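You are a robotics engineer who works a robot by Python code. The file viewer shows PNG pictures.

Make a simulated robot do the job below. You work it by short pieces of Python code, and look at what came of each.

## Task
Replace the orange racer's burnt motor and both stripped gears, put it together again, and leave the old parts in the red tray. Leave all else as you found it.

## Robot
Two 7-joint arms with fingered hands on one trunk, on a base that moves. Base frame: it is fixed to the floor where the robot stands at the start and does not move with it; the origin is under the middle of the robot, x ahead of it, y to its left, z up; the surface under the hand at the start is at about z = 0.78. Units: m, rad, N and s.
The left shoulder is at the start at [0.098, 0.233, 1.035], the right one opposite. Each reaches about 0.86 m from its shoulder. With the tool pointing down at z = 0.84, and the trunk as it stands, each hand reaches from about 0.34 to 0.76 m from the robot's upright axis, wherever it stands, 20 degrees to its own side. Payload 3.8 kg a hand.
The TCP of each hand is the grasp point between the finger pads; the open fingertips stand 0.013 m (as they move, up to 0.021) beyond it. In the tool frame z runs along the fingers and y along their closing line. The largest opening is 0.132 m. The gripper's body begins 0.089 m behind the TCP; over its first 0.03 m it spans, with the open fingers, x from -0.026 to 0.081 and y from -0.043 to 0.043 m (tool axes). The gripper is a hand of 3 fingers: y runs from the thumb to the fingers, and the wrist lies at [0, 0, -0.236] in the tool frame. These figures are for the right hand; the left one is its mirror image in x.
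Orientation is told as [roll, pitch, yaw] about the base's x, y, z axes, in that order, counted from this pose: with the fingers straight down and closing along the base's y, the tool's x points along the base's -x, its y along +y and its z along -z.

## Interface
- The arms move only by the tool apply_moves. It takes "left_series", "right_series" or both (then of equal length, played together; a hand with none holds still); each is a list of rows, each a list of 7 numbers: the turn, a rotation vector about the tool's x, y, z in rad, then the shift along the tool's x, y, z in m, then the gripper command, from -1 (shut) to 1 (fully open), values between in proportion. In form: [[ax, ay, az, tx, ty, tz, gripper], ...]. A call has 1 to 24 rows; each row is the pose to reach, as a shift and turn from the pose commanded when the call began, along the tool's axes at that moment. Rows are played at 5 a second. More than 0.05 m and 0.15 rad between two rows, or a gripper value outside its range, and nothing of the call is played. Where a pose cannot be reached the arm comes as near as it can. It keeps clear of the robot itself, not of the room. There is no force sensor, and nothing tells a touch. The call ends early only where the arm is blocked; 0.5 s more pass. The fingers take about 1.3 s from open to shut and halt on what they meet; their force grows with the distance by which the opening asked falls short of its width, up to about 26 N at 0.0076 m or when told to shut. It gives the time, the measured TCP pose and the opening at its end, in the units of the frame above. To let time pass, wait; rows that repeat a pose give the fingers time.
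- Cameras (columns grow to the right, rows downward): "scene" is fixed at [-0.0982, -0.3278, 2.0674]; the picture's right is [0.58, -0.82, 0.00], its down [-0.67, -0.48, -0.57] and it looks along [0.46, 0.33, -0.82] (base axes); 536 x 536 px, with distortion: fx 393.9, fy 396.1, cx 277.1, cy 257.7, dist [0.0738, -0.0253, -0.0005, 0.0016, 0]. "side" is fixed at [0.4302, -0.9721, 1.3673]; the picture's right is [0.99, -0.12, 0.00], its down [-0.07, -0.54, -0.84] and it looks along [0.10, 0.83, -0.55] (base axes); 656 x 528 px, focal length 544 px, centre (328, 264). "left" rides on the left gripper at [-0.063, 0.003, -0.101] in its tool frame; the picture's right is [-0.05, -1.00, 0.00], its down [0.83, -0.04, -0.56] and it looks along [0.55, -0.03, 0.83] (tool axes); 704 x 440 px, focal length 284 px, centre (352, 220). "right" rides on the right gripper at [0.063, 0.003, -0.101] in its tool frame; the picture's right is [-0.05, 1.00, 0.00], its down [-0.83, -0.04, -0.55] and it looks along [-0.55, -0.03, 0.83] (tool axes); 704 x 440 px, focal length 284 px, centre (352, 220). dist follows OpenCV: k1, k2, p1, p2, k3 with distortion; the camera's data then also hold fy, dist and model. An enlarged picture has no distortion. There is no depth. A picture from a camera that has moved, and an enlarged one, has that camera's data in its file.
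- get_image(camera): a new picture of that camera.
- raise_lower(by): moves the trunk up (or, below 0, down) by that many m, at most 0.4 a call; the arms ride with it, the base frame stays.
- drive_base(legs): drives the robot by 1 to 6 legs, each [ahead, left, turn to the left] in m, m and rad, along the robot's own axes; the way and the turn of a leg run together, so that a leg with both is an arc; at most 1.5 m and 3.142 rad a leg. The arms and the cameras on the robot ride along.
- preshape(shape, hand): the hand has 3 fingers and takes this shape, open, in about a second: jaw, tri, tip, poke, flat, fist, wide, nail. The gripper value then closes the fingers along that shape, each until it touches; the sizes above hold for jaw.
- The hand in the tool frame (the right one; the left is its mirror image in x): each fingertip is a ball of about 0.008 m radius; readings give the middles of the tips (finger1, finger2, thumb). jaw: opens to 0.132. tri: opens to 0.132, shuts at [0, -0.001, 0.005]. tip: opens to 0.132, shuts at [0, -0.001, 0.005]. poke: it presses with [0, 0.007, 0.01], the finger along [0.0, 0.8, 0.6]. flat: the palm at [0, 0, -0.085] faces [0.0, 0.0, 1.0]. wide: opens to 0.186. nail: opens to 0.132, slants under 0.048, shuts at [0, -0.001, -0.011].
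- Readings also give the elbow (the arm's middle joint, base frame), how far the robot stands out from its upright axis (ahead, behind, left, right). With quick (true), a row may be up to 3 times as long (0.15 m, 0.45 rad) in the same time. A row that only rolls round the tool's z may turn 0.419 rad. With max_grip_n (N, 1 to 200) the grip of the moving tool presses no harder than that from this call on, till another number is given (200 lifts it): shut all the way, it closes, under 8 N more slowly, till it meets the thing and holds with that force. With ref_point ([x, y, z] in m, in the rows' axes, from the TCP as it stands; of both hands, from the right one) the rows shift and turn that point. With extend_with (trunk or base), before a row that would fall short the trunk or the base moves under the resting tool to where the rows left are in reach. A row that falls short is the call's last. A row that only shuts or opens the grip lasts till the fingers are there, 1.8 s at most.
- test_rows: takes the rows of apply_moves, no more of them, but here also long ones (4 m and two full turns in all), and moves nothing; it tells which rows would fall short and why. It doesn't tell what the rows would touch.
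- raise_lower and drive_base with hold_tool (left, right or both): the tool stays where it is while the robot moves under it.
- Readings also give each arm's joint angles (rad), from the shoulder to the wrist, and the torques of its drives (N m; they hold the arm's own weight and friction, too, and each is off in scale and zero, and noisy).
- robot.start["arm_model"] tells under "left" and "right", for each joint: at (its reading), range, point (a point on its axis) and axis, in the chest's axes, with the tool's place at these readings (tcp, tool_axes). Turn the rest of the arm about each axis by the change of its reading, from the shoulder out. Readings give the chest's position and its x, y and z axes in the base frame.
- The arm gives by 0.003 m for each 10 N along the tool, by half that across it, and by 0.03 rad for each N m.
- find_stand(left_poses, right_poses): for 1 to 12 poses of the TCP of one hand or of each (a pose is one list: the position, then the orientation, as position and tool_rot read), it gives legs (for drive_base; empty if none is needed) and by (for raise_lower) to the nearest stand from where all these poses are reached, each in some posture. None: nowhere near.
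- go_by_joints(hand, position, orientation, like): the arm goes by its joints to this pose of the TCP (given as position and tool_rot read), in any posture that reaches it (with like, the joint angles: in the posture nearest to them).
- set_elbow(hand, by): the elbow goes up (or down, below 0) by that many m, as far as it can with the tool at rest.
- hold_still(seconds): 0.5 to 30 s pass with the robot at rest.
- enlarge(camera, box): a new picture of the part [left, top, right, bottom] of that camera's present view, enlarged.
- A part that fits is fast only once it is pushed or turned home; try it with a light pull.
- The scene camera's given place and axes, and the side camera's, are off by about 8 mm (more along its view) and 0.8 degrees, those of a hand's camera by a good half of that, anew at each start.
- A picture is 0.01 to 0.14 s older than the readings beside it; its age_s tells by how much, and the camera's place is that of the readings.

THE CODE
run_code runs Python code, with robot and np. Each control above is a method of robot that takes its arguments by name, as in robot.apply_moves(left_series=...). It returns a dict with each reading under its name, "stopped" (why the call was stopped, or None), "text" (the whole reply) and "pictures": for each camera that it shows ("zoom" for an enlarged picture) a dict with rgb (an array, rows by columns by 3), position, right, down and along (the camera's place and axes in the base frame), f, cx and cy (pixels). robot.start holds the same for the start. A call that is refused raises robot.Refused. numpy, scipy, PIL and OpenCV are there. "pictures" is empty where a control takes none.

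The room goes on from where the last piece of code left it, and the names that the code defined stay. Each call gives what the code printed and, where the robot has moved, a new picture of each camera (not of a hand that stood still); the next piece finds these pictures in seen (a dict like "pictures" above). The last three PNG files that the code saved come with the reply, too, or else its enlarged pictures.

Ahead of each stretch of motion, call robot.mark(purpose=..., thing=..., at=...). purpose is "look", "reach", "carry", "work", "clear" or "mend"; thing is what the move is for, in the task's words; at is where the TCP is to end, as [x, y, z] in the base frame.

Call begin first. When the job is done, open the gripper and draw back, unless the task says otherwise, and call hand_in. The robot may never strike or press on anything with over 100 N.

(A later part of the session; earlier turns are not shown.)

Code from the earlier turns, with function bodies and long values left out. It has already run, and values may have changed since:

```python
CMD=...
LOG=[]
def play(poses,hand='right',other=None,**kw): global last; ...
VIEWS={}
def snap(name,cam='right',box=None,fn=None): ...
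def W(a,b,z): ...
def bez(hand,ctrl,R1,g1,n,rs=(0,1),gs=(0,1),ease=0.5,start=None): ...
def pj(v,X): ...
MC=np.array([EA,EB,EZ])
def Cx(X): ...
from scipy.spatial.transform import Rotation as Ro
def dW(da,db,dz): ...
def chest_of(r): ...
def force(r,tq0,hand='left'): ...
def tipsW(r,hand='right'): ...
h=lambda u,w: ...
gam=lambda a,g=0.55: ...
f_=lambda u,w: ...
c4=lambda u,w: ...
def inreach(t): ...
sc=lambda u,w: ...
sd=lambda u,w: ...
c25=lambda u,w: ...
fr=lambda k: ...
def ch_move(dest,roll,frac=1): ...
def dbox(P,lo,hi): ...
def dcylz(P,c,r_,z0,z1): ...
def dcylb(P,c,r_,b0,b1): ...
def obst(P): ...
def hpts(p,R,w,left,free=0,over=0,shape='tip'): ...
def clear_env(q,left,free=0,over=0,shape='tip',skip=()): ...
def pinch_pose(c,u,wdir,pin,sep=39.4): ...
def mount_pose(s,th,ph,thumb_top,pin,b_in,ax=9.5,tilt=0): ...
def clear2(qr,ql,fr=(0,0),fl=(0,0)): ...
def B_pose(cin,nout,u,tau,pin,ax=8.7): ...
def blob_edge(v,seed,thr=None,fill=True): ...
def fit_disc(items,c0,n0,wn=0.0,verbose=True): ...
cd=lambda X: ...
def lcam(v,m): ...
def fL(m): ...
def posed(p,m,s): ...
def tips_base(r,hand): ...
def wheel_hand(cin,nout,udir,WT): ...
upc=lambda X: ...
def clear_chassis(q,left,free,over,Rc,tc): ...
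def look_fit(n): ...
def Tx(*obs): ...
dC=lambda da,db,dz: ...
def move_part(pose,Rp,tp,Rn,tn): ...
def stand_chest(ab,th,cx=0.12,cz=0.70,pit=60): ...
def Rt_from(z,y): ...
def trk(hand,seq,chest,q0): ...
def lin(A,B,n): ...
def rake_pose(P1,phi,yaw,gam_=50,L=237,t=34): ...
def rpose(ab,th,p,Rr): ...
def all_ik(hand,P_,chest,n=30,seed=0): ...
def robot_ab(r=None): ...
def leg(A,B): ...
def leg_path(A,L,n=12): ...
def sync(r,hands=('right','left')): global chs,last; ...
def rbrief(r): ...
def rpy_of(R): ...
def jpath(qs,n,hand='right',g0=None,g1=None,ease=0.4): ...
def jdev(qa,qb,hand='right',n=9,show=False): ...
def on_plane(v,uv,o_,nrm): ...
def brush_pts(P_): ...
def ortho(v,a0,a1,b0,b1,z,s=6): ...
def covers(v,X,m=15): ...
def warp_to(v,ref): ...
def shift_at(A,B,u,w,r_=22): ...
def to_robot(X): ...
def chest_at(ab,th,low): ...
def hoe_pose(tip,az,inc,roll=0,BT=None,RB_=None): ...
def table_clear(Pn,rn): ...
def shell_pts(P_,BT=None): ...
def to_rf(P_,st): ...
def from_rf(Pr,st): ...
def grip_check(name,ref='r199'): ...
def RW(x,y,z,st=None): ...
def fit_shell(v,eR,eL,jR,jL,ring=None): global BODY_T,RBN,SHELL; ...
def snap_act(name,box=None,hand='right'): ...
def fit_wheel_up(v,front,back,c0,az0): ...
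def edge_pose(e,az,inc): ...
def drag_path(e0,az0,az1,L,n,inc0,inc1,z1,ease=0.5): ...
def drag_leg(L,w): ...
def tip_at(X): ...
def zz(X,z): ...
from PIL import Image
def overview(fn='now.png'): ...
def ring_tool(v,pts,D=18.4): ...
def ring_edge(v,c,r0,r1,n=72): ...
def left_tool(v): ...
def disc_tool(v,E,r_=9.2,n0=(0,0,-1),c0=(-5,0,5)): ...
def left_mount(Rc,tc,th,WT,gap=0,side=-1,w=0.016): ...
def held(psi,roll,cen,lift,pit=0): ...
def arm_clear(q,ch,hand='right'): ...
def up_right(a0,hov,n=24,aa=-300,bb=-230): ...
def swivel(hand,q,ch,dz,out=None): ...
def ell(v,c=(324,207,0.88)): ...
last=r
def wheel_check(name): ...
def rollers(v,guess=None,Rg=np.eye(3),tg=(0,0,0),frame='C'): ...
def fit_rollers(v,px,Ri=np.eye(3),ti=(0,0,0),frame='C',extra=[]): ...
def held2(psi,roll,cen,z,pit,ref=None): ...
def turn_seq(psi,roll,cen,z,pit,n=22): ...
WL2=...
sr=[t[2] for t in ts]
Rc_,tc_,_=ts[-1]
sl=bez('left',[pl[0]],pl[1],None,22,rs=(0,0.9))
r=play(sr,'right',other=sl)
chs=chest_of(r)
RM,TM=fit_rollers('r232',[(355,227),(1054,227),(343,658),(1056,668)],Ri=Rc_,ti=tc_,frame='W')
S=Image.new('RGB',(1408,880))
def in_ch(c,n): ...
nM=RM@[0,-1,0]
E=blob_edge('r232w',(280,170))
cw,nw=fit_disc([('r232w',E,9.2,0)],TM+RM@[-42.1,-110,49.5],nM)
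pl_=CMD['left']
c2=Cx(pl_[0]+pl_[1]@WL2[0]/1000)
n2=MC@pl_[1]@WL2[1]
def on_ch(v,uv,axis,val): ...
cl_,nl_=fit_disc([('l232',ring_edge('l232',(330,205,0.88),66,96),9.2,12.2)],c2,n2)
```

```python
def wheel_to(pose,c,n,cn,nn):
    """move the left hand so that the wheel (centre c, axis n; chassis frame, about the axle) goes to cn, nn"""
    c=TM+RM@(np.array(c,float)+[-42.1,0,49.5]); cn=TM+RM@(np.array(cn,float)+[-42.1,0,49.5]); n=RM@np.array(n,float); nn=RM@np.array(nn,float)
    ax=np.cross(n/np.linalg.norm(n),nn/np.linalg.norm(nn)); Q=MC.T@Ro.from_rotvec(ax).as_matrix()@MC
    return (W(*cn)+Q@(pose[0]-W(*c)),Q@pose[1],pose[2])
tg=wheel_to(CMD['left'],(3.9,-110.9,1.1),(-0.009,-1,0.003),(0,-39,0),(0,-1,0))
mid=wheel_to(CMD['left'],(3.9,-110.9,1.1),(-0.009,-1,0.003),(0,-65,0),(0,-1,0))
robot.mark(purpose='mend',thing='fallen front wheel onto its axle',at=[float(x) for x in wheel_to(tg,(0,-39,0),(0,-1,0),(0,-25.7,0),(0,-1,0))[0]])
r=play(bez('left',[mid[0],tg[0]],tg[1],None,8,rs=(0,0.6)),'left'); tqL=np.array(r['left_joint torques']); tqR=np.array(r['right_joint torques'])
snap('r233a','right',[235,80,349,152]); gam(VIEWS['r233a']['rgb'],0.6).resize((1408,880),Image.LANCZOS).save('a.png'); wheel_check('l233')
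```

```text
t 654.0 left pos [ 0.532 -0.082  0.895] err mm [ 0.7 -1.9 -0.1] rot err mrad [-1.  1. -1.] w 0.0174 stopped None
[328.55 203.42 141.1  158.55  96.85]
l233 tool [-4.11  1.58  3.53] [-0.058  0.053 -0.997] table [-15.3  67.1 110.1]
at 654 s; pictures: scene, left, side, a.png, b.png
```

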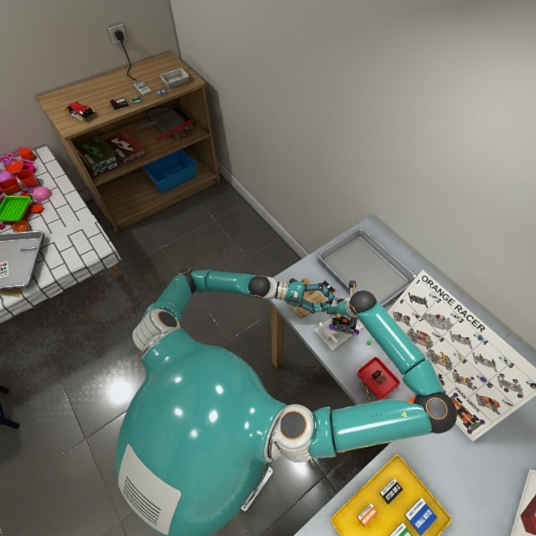

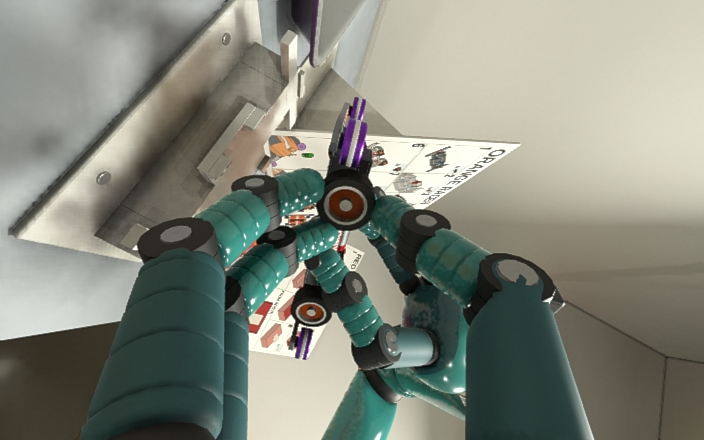

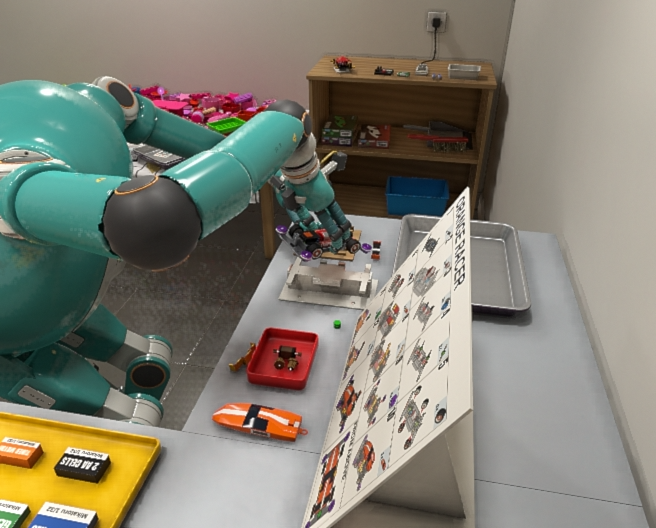

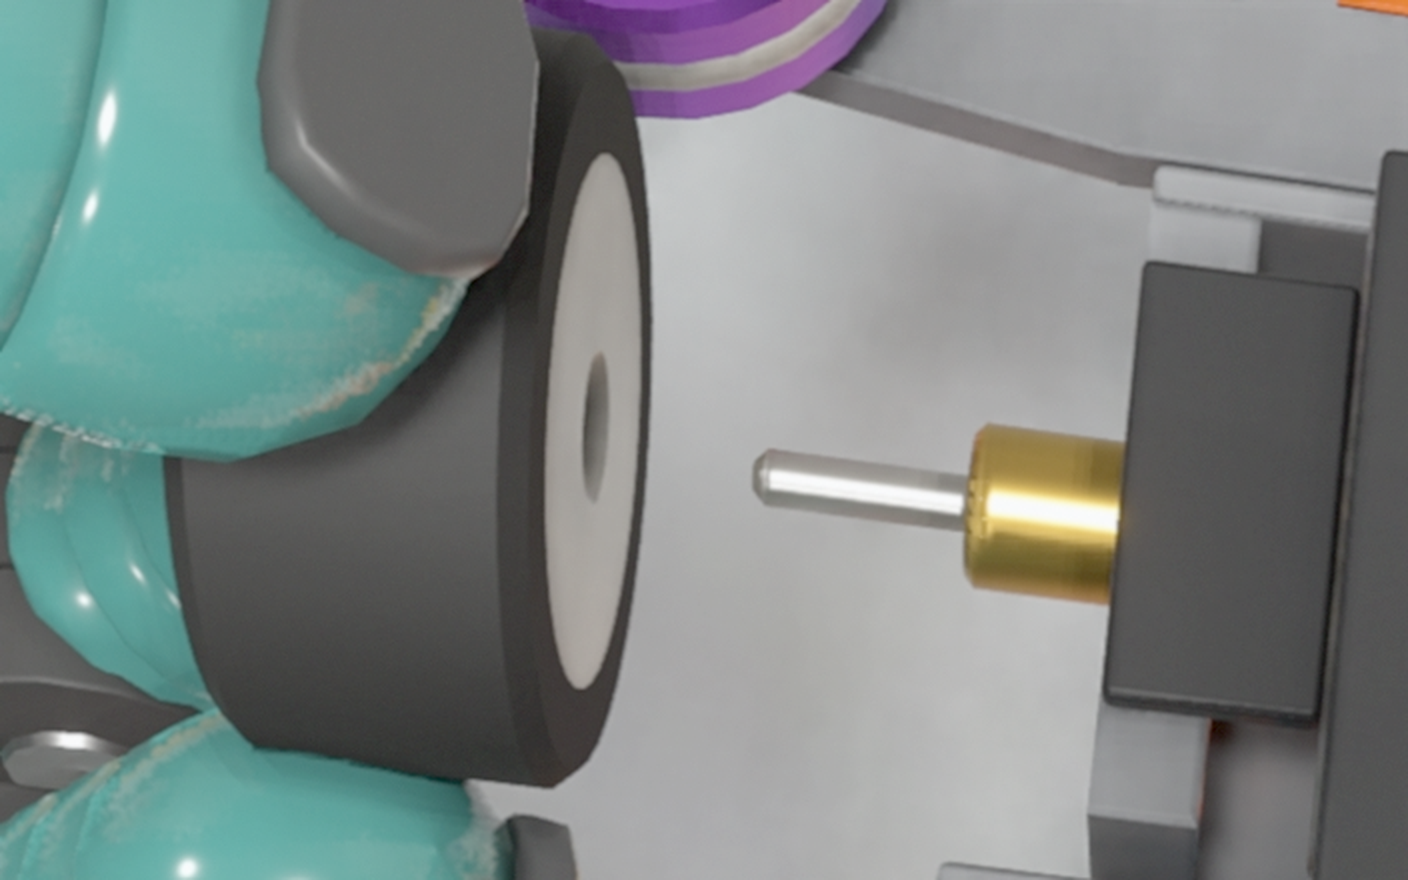

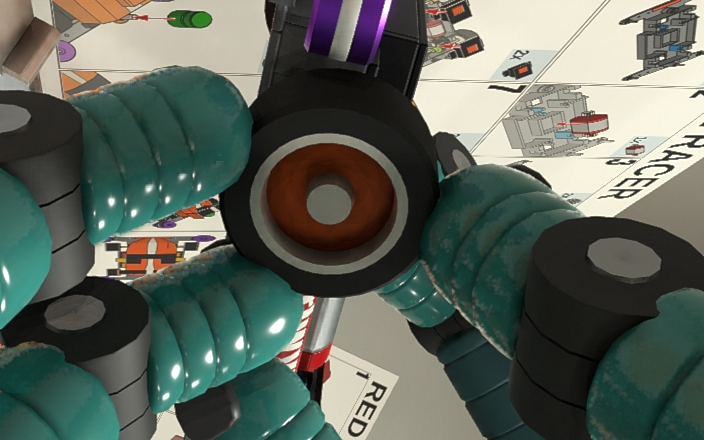

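```python
E=blob_edge('r233a',(296,130),thr=65); cw,nw=fit_disc([('r233a',E,9.2,0)],TM+RM@[-42.1,-39,49.5],nM); print('right cam: wheel in chassis',in_ch(cw,nw))
print('tip r',on_ch('r233a',h(753,475),2,49.5),'bush',on_ch('r233a',h(968,505),2,49.5))
cl_,nl_=fit_disc([('l233',ring_edge('l233',(330,205,0.88),66,96),9.2,12.2)],cw,nw); print('left cam: wheel in chassis',in_ch(cl_,nl_))
snap('l233r','left',[300,92,414,164]); snap('l233w','left',[256,272,370,344]); S=Image.new('RGB',(1408,440)); S.paste(gam(VIEWS['l233r']['rgb'],0.6),(0,0)); S.paste(gam(VIEWS['l233w']['rgb'],0.6),(704,0)); S.save('a.png')
```

```text
centre [ -8.72  57.88 109.6 ] axis [-0.694  0.704  0.148] rms 0.05
right cam: wheel in chassis (array([ -0.42, -39.16,   0.66]), array([-0.004, -1.   ,  0.002]))
tip r [-41.75 -33.44  49.53] bush [-41.78 -25.57  49.5 ]
centre [ -6.71  58.59 108.22] axis [-0.703  0.695  0.152] rms 0.05
left cam: wheel in chassis (array([ -2.55, -38.05,  -0.17]), array([ 0.009, -1.   ,  0.004]))
at 654 s; pictures: a.png
```

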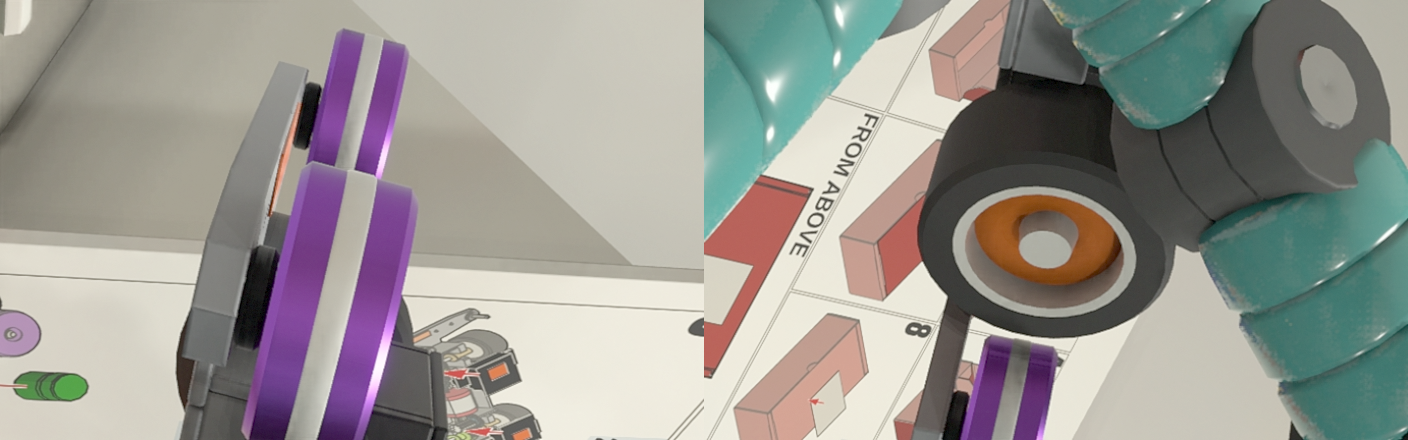

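```python
P0L=tuple(CMD['left'])
def wl(b_,g=None): 
    q=wheel_to(P0L,(-0.8,-39.2,0.8),(0,-1,0.003),(0,b_,0),(0,-1,0)); return (q[0],q[1],q[2] if g is None else g)
r=play([wl(-37.5),wl(-35.5),wl(-33.5),wl(-31.5),wl(-29.5),wl(-28)],'left'); print(force(r,tqL,'left'),force(r,tqR,'right'),r['left_fingertips'])
snap('r234a','right',[235,80,349,152]); gam(VIEWS['r234a']['rgb'],0.6).resize((1408,880),Image.LANCZOS).save('a.png'); wheel_check('l234')
```

```text
t 655.4 left pos [ 0.535 -0.092  0.892] err mm [-0.8 -1.3 -0.9] rot err mrad [ 2.  2. -2.] w 0.0174 stopped None
[ 2.1 -3.  -0.1] [-0.4 -1.   0.7] [[-0.0116, 0.019, 0.0051], [0.0112, 0.0131, 0.0041], [0.0006, -0.0164, 0.0037]]
[328.46 203.4  140.97 158.57  96.8 ]
l234 tool [-4.08  1.6   3.56] [-0.058  0.051 -0.997] table [ -7.8  57.8 106.9]
at 655 s; pictures: scene, left, side, a.png, b.png
```

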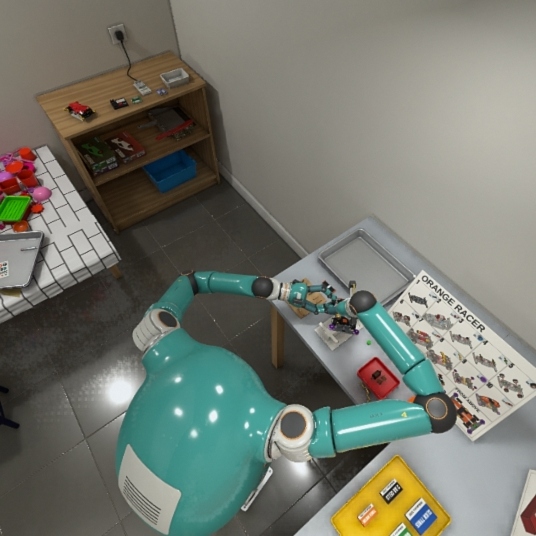

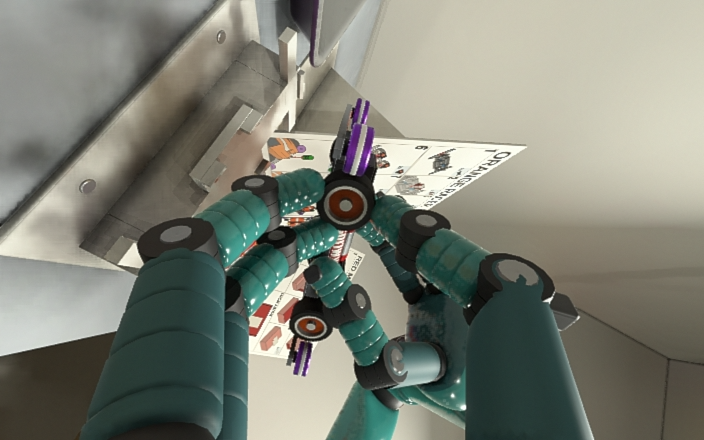

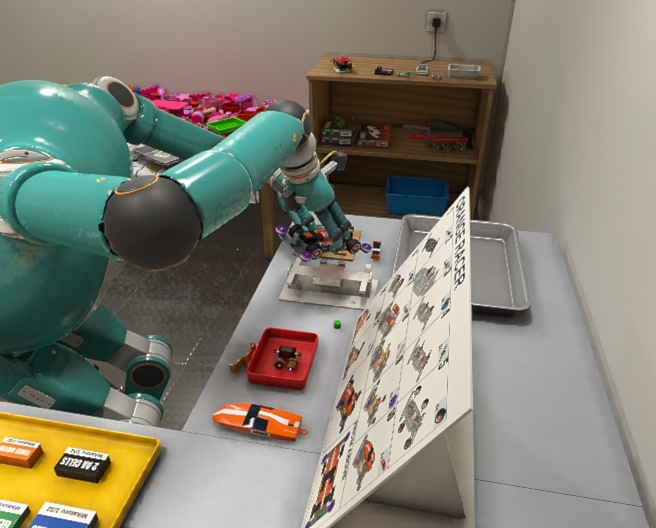

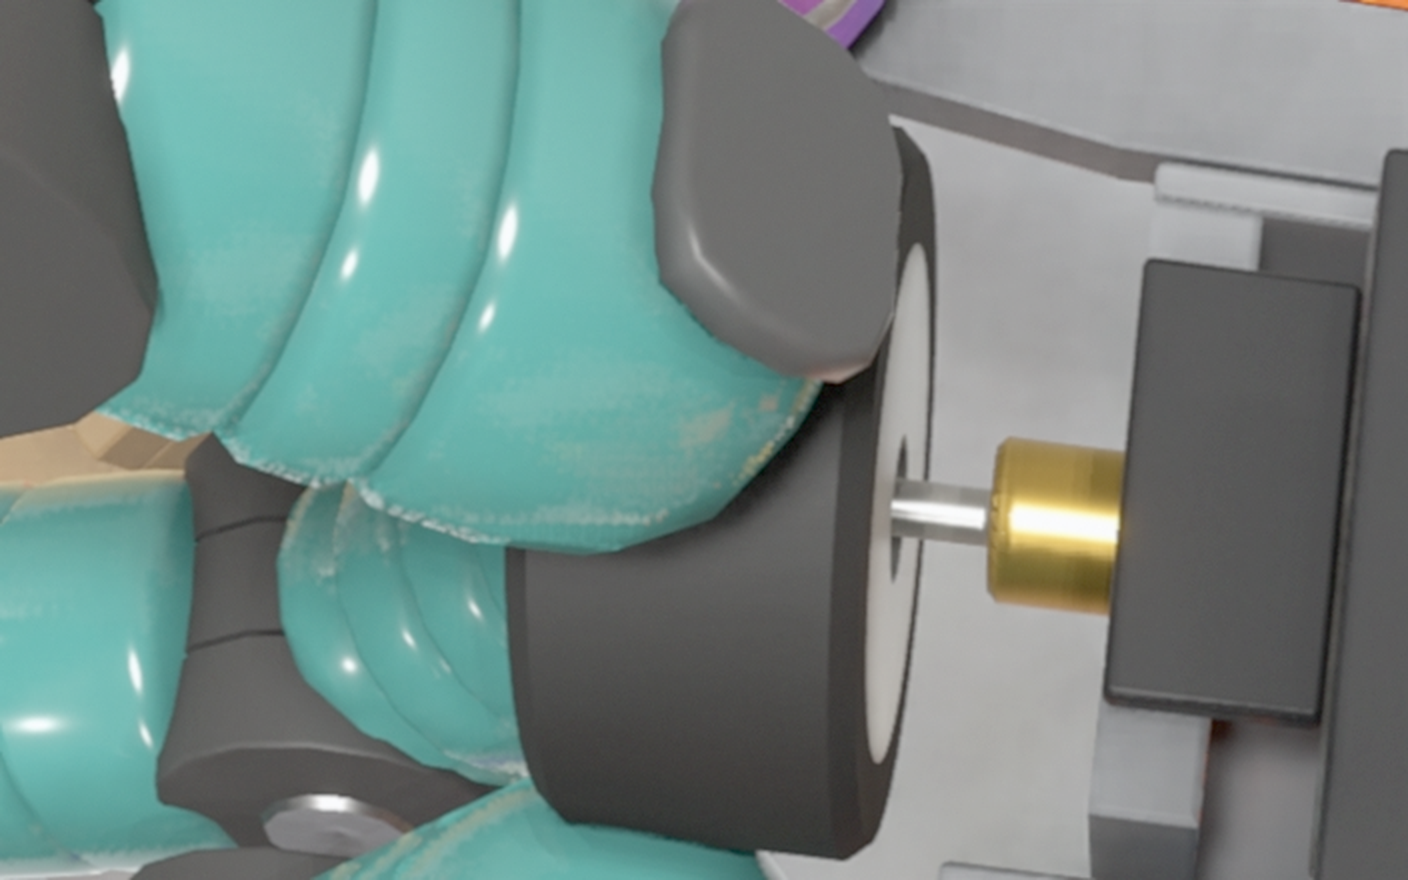

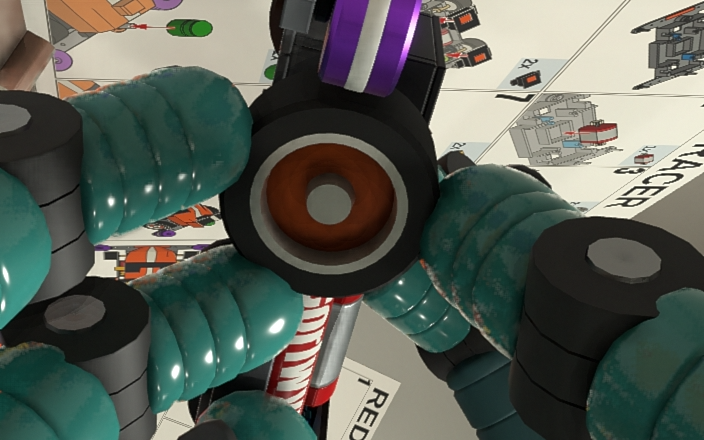

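```python
def wl(b_,g=None,da=0.3): 
    q=wheel_to(P0L,(-0.8+da,-39.2,0.8),(0,-1,0.003),(0,b_,0),(0,-1,0)); return (q[0],q[1],q[2] if g is None else g)
r=play([wl(-26),wl(-24),wl(-22.5),wl(-21.3)],'left'); print(force(r,tqL,'left'),force(r,tqR,'right'),r['left_fingertips'])
snap('r235a','right',[245,80,359,152]); snap('r235b','right',[385,95,499,167]); S=Image.new('RGB',(1408,440)); S.paste(gam(VIEWS['r235a']['rgb'],0.6),(0,0)); S.paste(gam(VIEWS['r235b']['rgb'],0.6),(704,0)); S.save('a.png'); wheel_check('l235')
```

```text
t 656.6 left pos [ 0.539 -0.096  0.892] err mm [0.  0.3 0. ] rot err mrad [ 3.  4. -3.] w 0.0181 stopped None
[ 6.3 -7.1  0.2] [-4.7  0.8  1.6] [[-0.0116, 0.019, 0.0051], [0.0112, 0.0131, 0.0041], [0.0006, -0.0164, 0.0037]]
[329.14 203.27 142.68 158.68  95.93]
l235 tool [-4.17  1.51  3.45] [-0.079  0.046 -0.996] table [ -4.5  55.4 106.2]
at 657 s; pictures: scene, left, side, a.png, b.png
```

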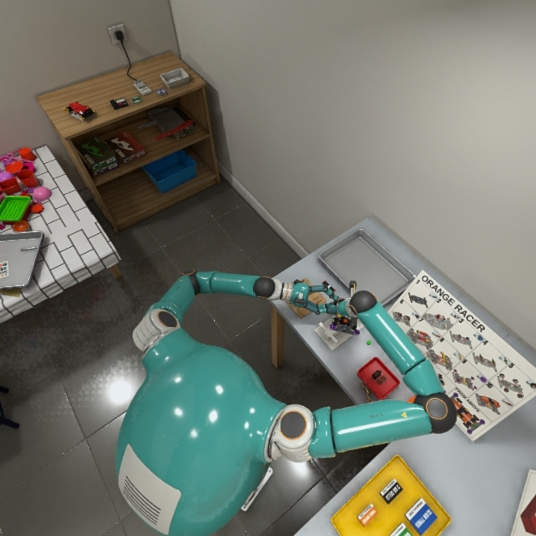

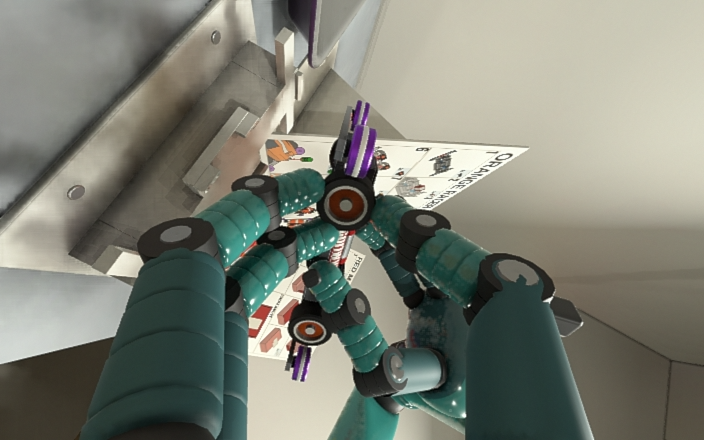

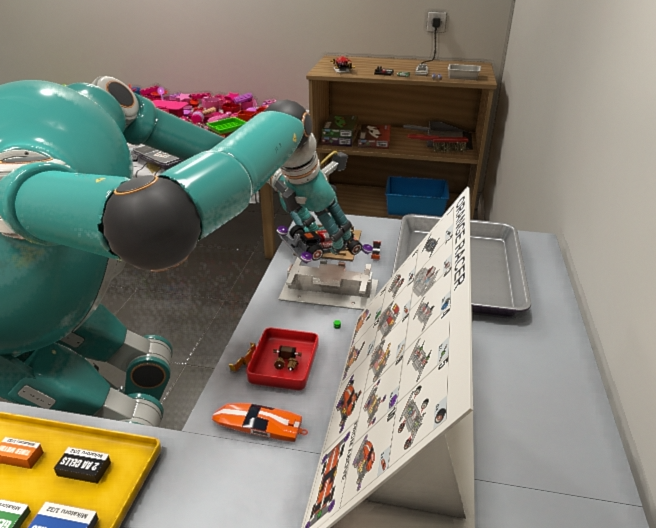

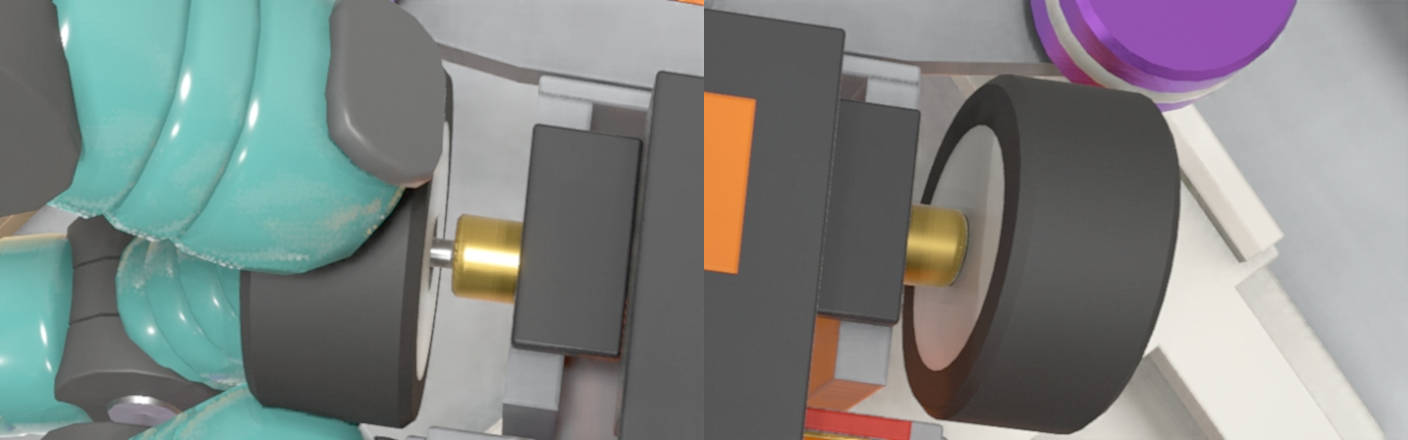

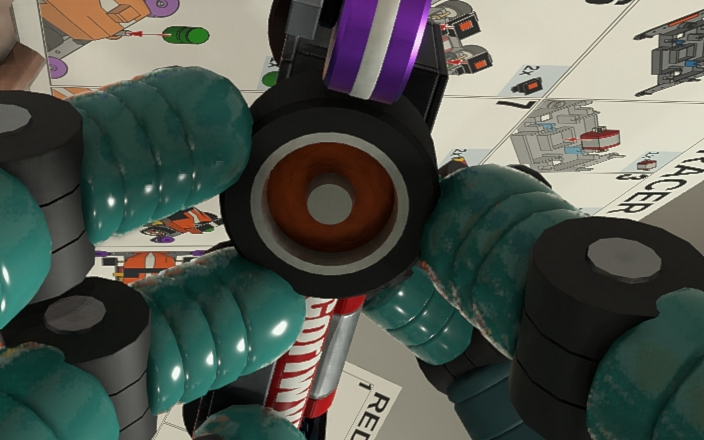

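```python
snap('r235','right'); rollers('r235',Rg=RM,tg=TM,frame='W')
ks=[k for k in VIEWS if k[0] in 'rs' and k[1:4].isdigit() and 172<=int(k[1:4])<=180]; print(ks)
for i in range(186,191): print(LOG[i][2]['t'],force(LOG[i][2],np.array(LOG[186][2]['left_joint torques']),'left'),force(LOG[i][2],np.array(LOG[186][2]['right_joint torques']),'right'))
S=Image.new('RGB',(1408,1320))
for i,k in enumerate([k for k in ks if k[0]=='r'][-6:]): S.paste(gam(VIEWS[k]['rgb'],0.6),(704*(i%2),440*(i//2)))
S.save('b.png')
```

```text
['r172', 's172', 'r173', 's173', 'r174', 's174', 'r175', 's175', 'r176', 's176', 'r176b', 'r177', 's177', 'r178', 's178', 'r179', 's179', 'r179f', 'r180', 's180']
468.0 [0. 0. 0.] [0. 0. 0.]
469.3 [ 0.7 -1.7 -0.4] [0.2 0.3 0. ]
470.4 [-0.6 -5.  -0.1] [0.4 2.1 0.1]
471.2 [-1.3  3.4  0.1] [ 0.  -0.3 -0.5]
472.5 [ 0.4 -1.1 -0.4] [ 0.   0.7 -0.3]
at 657 s; pictures: a.png, b.png
```

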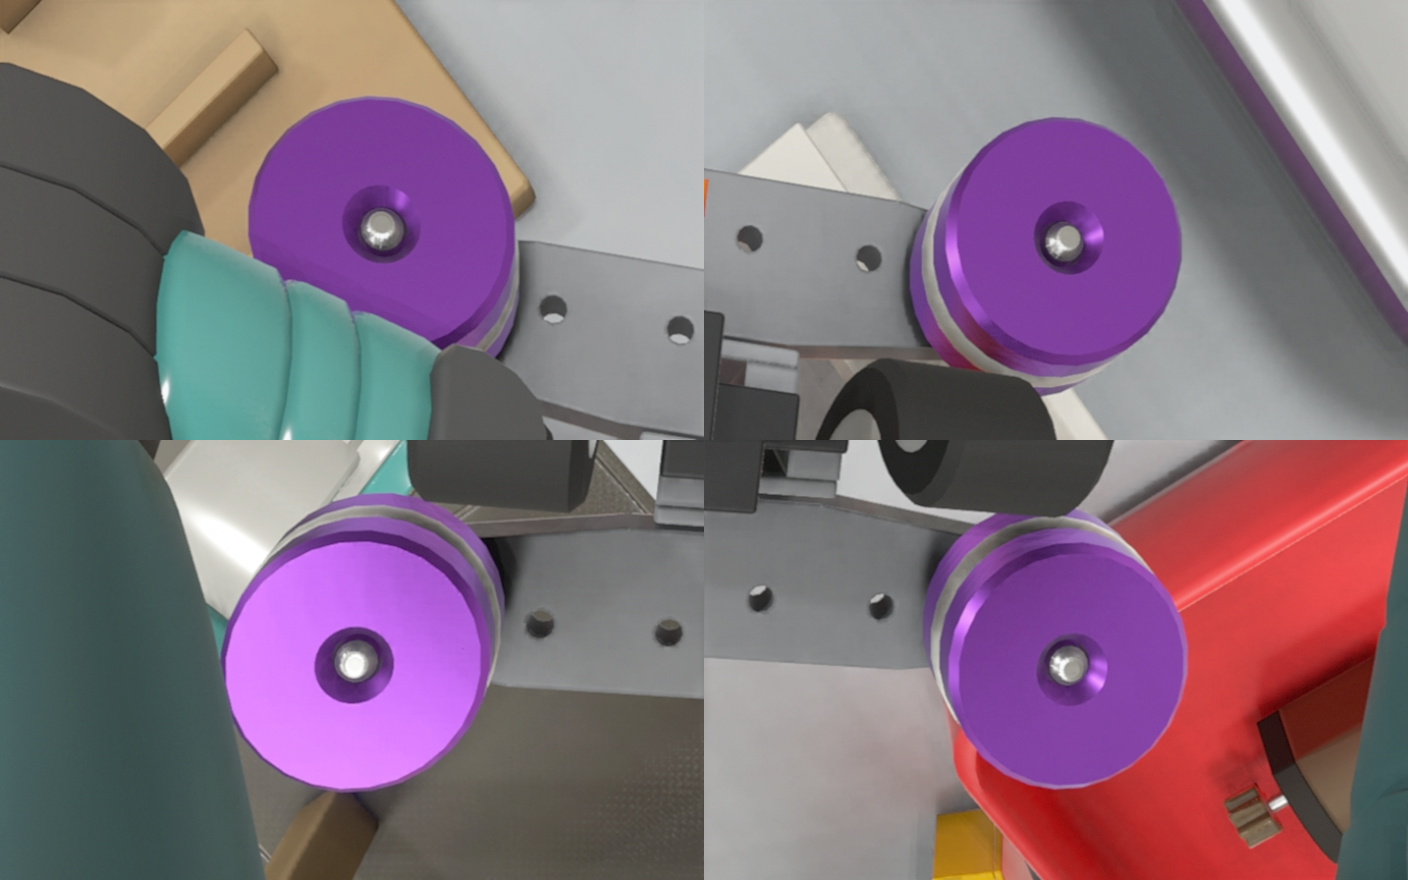

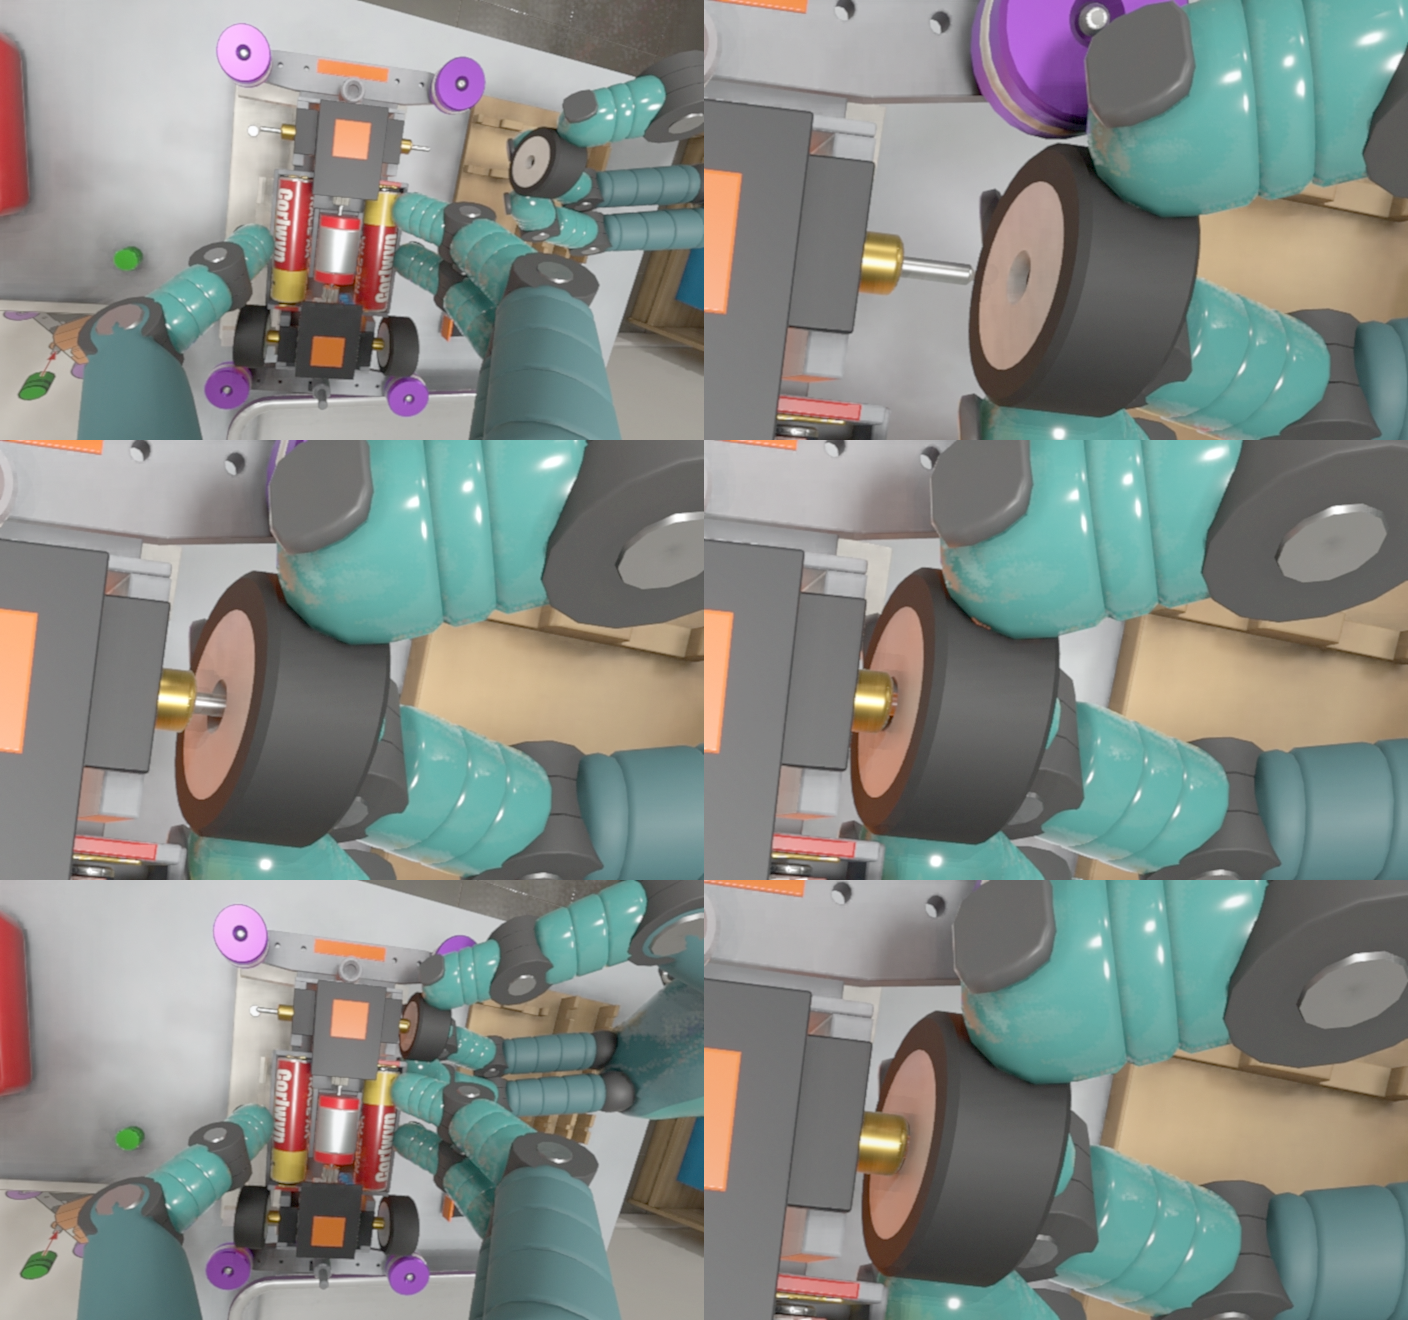

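```python
RM2,TM2=fit_rollers('r235',[(381,224),(1069.5,237),(354,665),(1072,669)],Ri=RM,ti=TM,frame='W')
print('chassis change',np.round(np.degrees(Ro.from_matrix(RM.T@RM2).as_rotvec()),2),np.round(RM.T@(TM2+RM2@[-42,-30,49.5]-TM-RM@[-42,-30,49.5]),2))
for t_ in tipsW(last,'left'): print(np.round(RM2.T@(t_-TM2),1))
snap('r235c','right',[255,120,369,192]); snap('l235c','left',[290,200,404,272]); S=Image.new('RGB',(1408,440)); S.paste(gam(VIEWS['r235c']['rgb'],0.6),(0,0)); S.paste(gam(VIEWS['l235c']['rgb'],0.5),(704,0)); S.save('a.png')
cl_,nl_=fit_disc([('l235',ring_edge('l235',(330,205,0.88),66,96),9.2,12.2)],cw,nw); print('left cam axis in chassis',np.round(RM2.T@nl_,3))
```

```text
t [-22.23  -2.84  63.5 ] zyx [-133.8  -12.5   -9.1] res [ 1. -1. -1. -1.  1.  0. -1.  1.]
chassis change [-0.54 -1.37 -0.54] [-0.5   1.65 -0.67]
[-47.5 -35.5  31.6]
[-26.3 -34.4  41.8]
[-42.4 -34.4  68.7]
centre [ -4.96  43.59 108.27] axis [ 0.075  0.98  -0.185] rms 0.05
left cam axis in chassis [-0.781 -0.614 -0.115]
at 657 s; pictures: a.png
```

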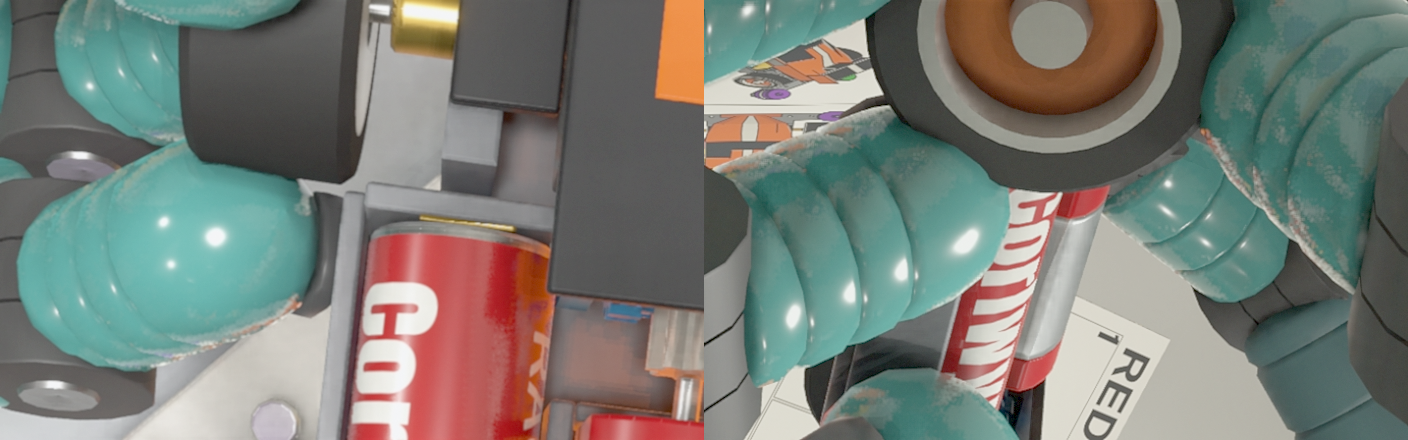

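```python
def swing(pose,deg,d=0):
    f1,th_=np.array([-0.0116,0.019,0.0047]),np.array([0.0004,-0.0170,0.0040]); A_=pose[0]+pose[1]@f1; ax=pose[1]@(th_-f1); ax/=np.linalg.norm(ax)
    Q=Ro.from_rotvec(ax*np.radians(deg)).as_matrix(); return (A_+Q@(pose[0]-A_)+dW(*(-nM*d)),Q@pose[1],pose[2])
PP=tuple(CMD['left']); q=swing(PP,-9)
for t_ in last['left_fingertips']: print(np.round(RM2.T@(Cx(PP[0]+PP[1]@np.array(t_))-TM2),1),np.round(RM2.T@(Cx(q[0]+q[1]@np.array(t_))-TM2),1))
print(clear_chassis(swing(PP,-9,-1),True,1,7,RM2,TM2),clear2(CMD['right'],q,(1,7),(1,7)),trk('left',[q]*2,chs,last['left_joint angles']))
```

```text
[-47.3 -35.1  31.6] [-47.3 -35.1  31.6]
[-26.1 -34.1  41.8] [-26.2 -37.1  41.9]
[-42.2 -34.2  68.7] [-42.2 -34.2  68.7]
[('batt', 2.7), ('roller', 4.7)] (12.4, 30, 0) (array([ 1.374,  0.861, -0.842,  1.993, -2.119,  0.43 ,  0.599]), 0.52, 0.0, array([-530.,  238.,  241.]), array([-340.,  463.,  106.]), array([-152.,  237.,  160.]))
at 657 s; pictures: none, as the robot has not moved
```

```python
r=play([swing(PP,-2,-0.8),swing(PP,-4.5,-1.2),swing(PP,-7,-1.0),swing(PP,-9,-0.4),swing(PP,-9,0.3)],'left'); print(force(r,tqL,'left'),force(r,tqR,'right'),r['left_fingertips'])
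def axle_look(n):
    snap(n+'a','right',[245,80,359,152]); snap(n+'b','right',[385,95,499,167]); snap(n+'c','right',[255,120,369,192]); snap(n+'l','left',[256,150,448,270]); S=Image.new('RGB',(1408,880))
    for i,k in enumerate('abcl'): S.paste(gam(VIEWS[n+k]['rgb'],0.6),(704*(i%2),440*(i//2)))
    S.save('a.png')
axle_look('r236')
```

```text
t 658.0 left pos [ 0.541 -0.097  0.891] err mm [ 1.1 -1.1 -0.8] rot err mrad [ 3.  1. -2.] w 0.018 stopped None
[ 2.1 -1.6  2.2] [-3.5  0.7  2.2] [[-0.0116, 0.019, 0.0051], [0.0112, 0.0131, 0.0041], [0.0006, -0.0164, 0.0037]]
at 658 s; pictures: scene, left, side, a.png
```

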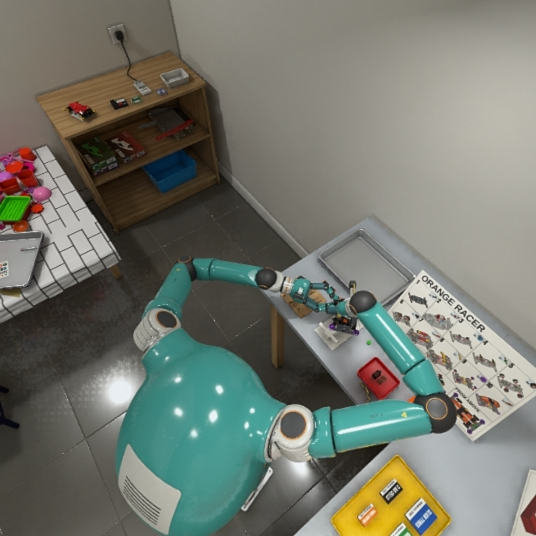

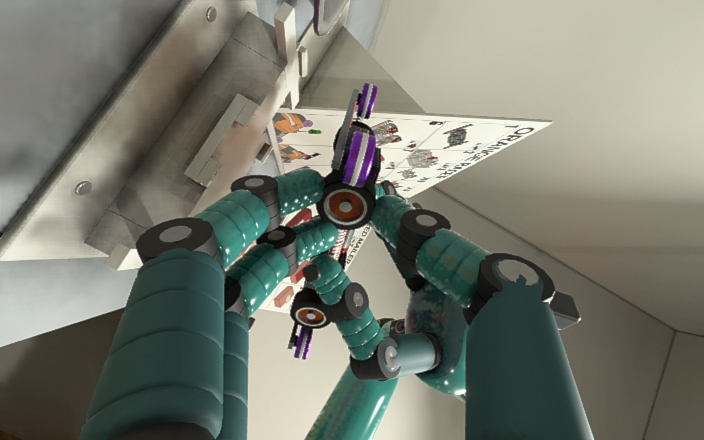

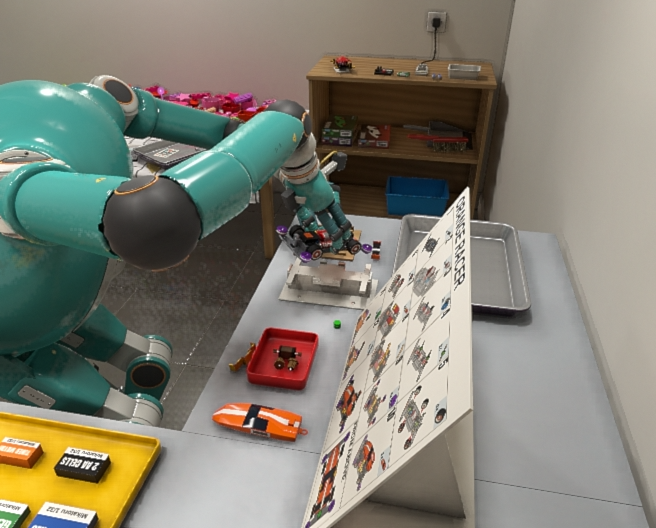

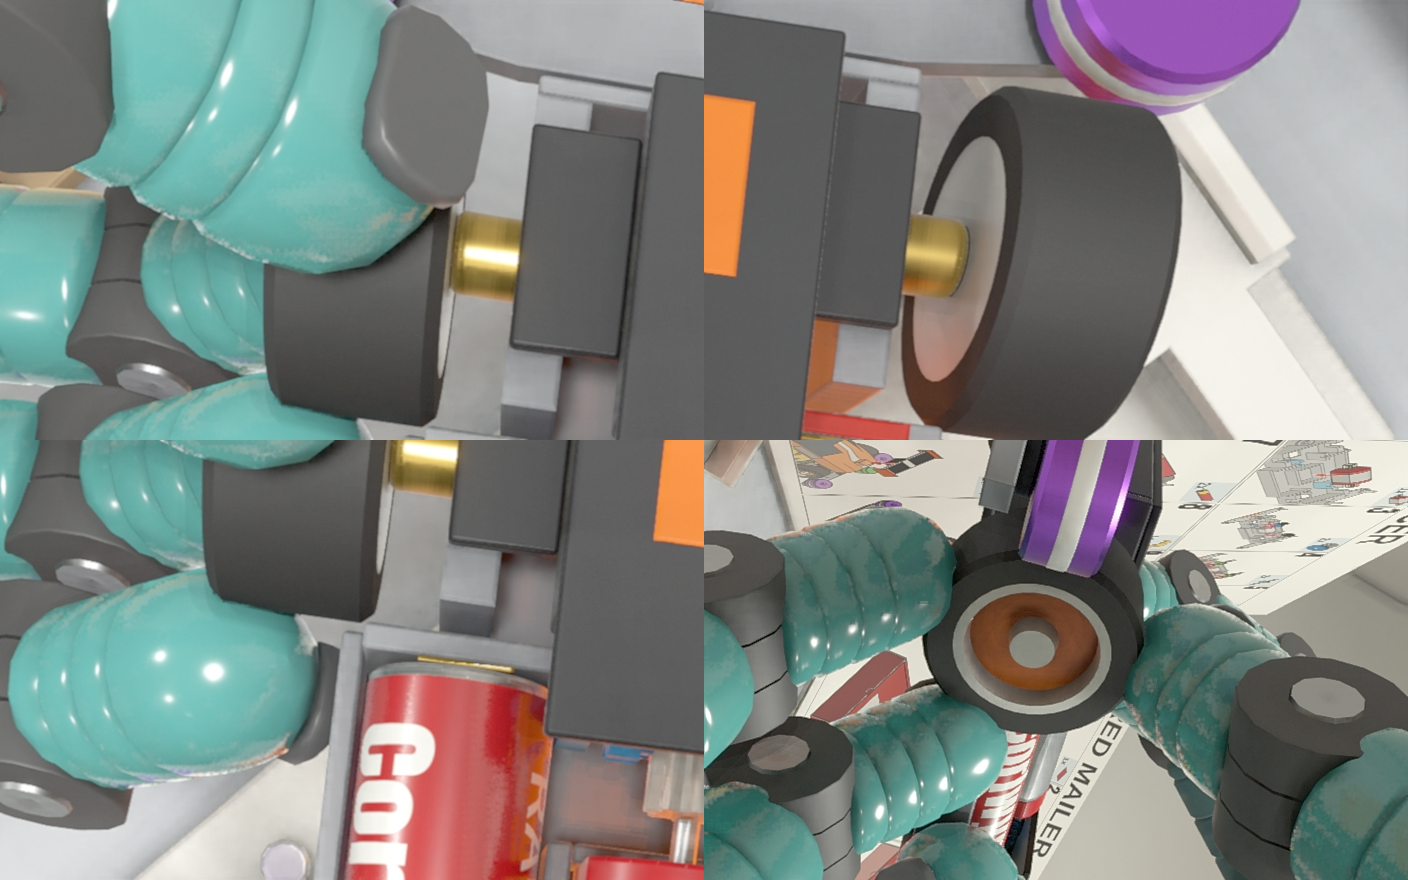

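```python
r=play([swing(PP,-9,-2),swing(PP,-9,-4),swing(PP,-9,-5.8)],'left'); print(force(r,tqL,'left'),force(r,tqR,'right'),r['left_fingertips'])
axle_look('r237')
```

```text
t 659.1 left pos [ 0.537 -0.092  0.893] err mm [ 0.5 -2.2  0.2] rot err mrad [ 3.  1. -2.] w 0.0175 stopped None
[-1.5  3.6  2.4] [ 1.3 -1.2 -0.4] [[-0.0116, 0.019, 0.0051], [0.0122, 0.0137, 0.0047], [0.0006, -0.0164, 0.0037]]
at 659 s; pictures: scene, left, side, a.png
```

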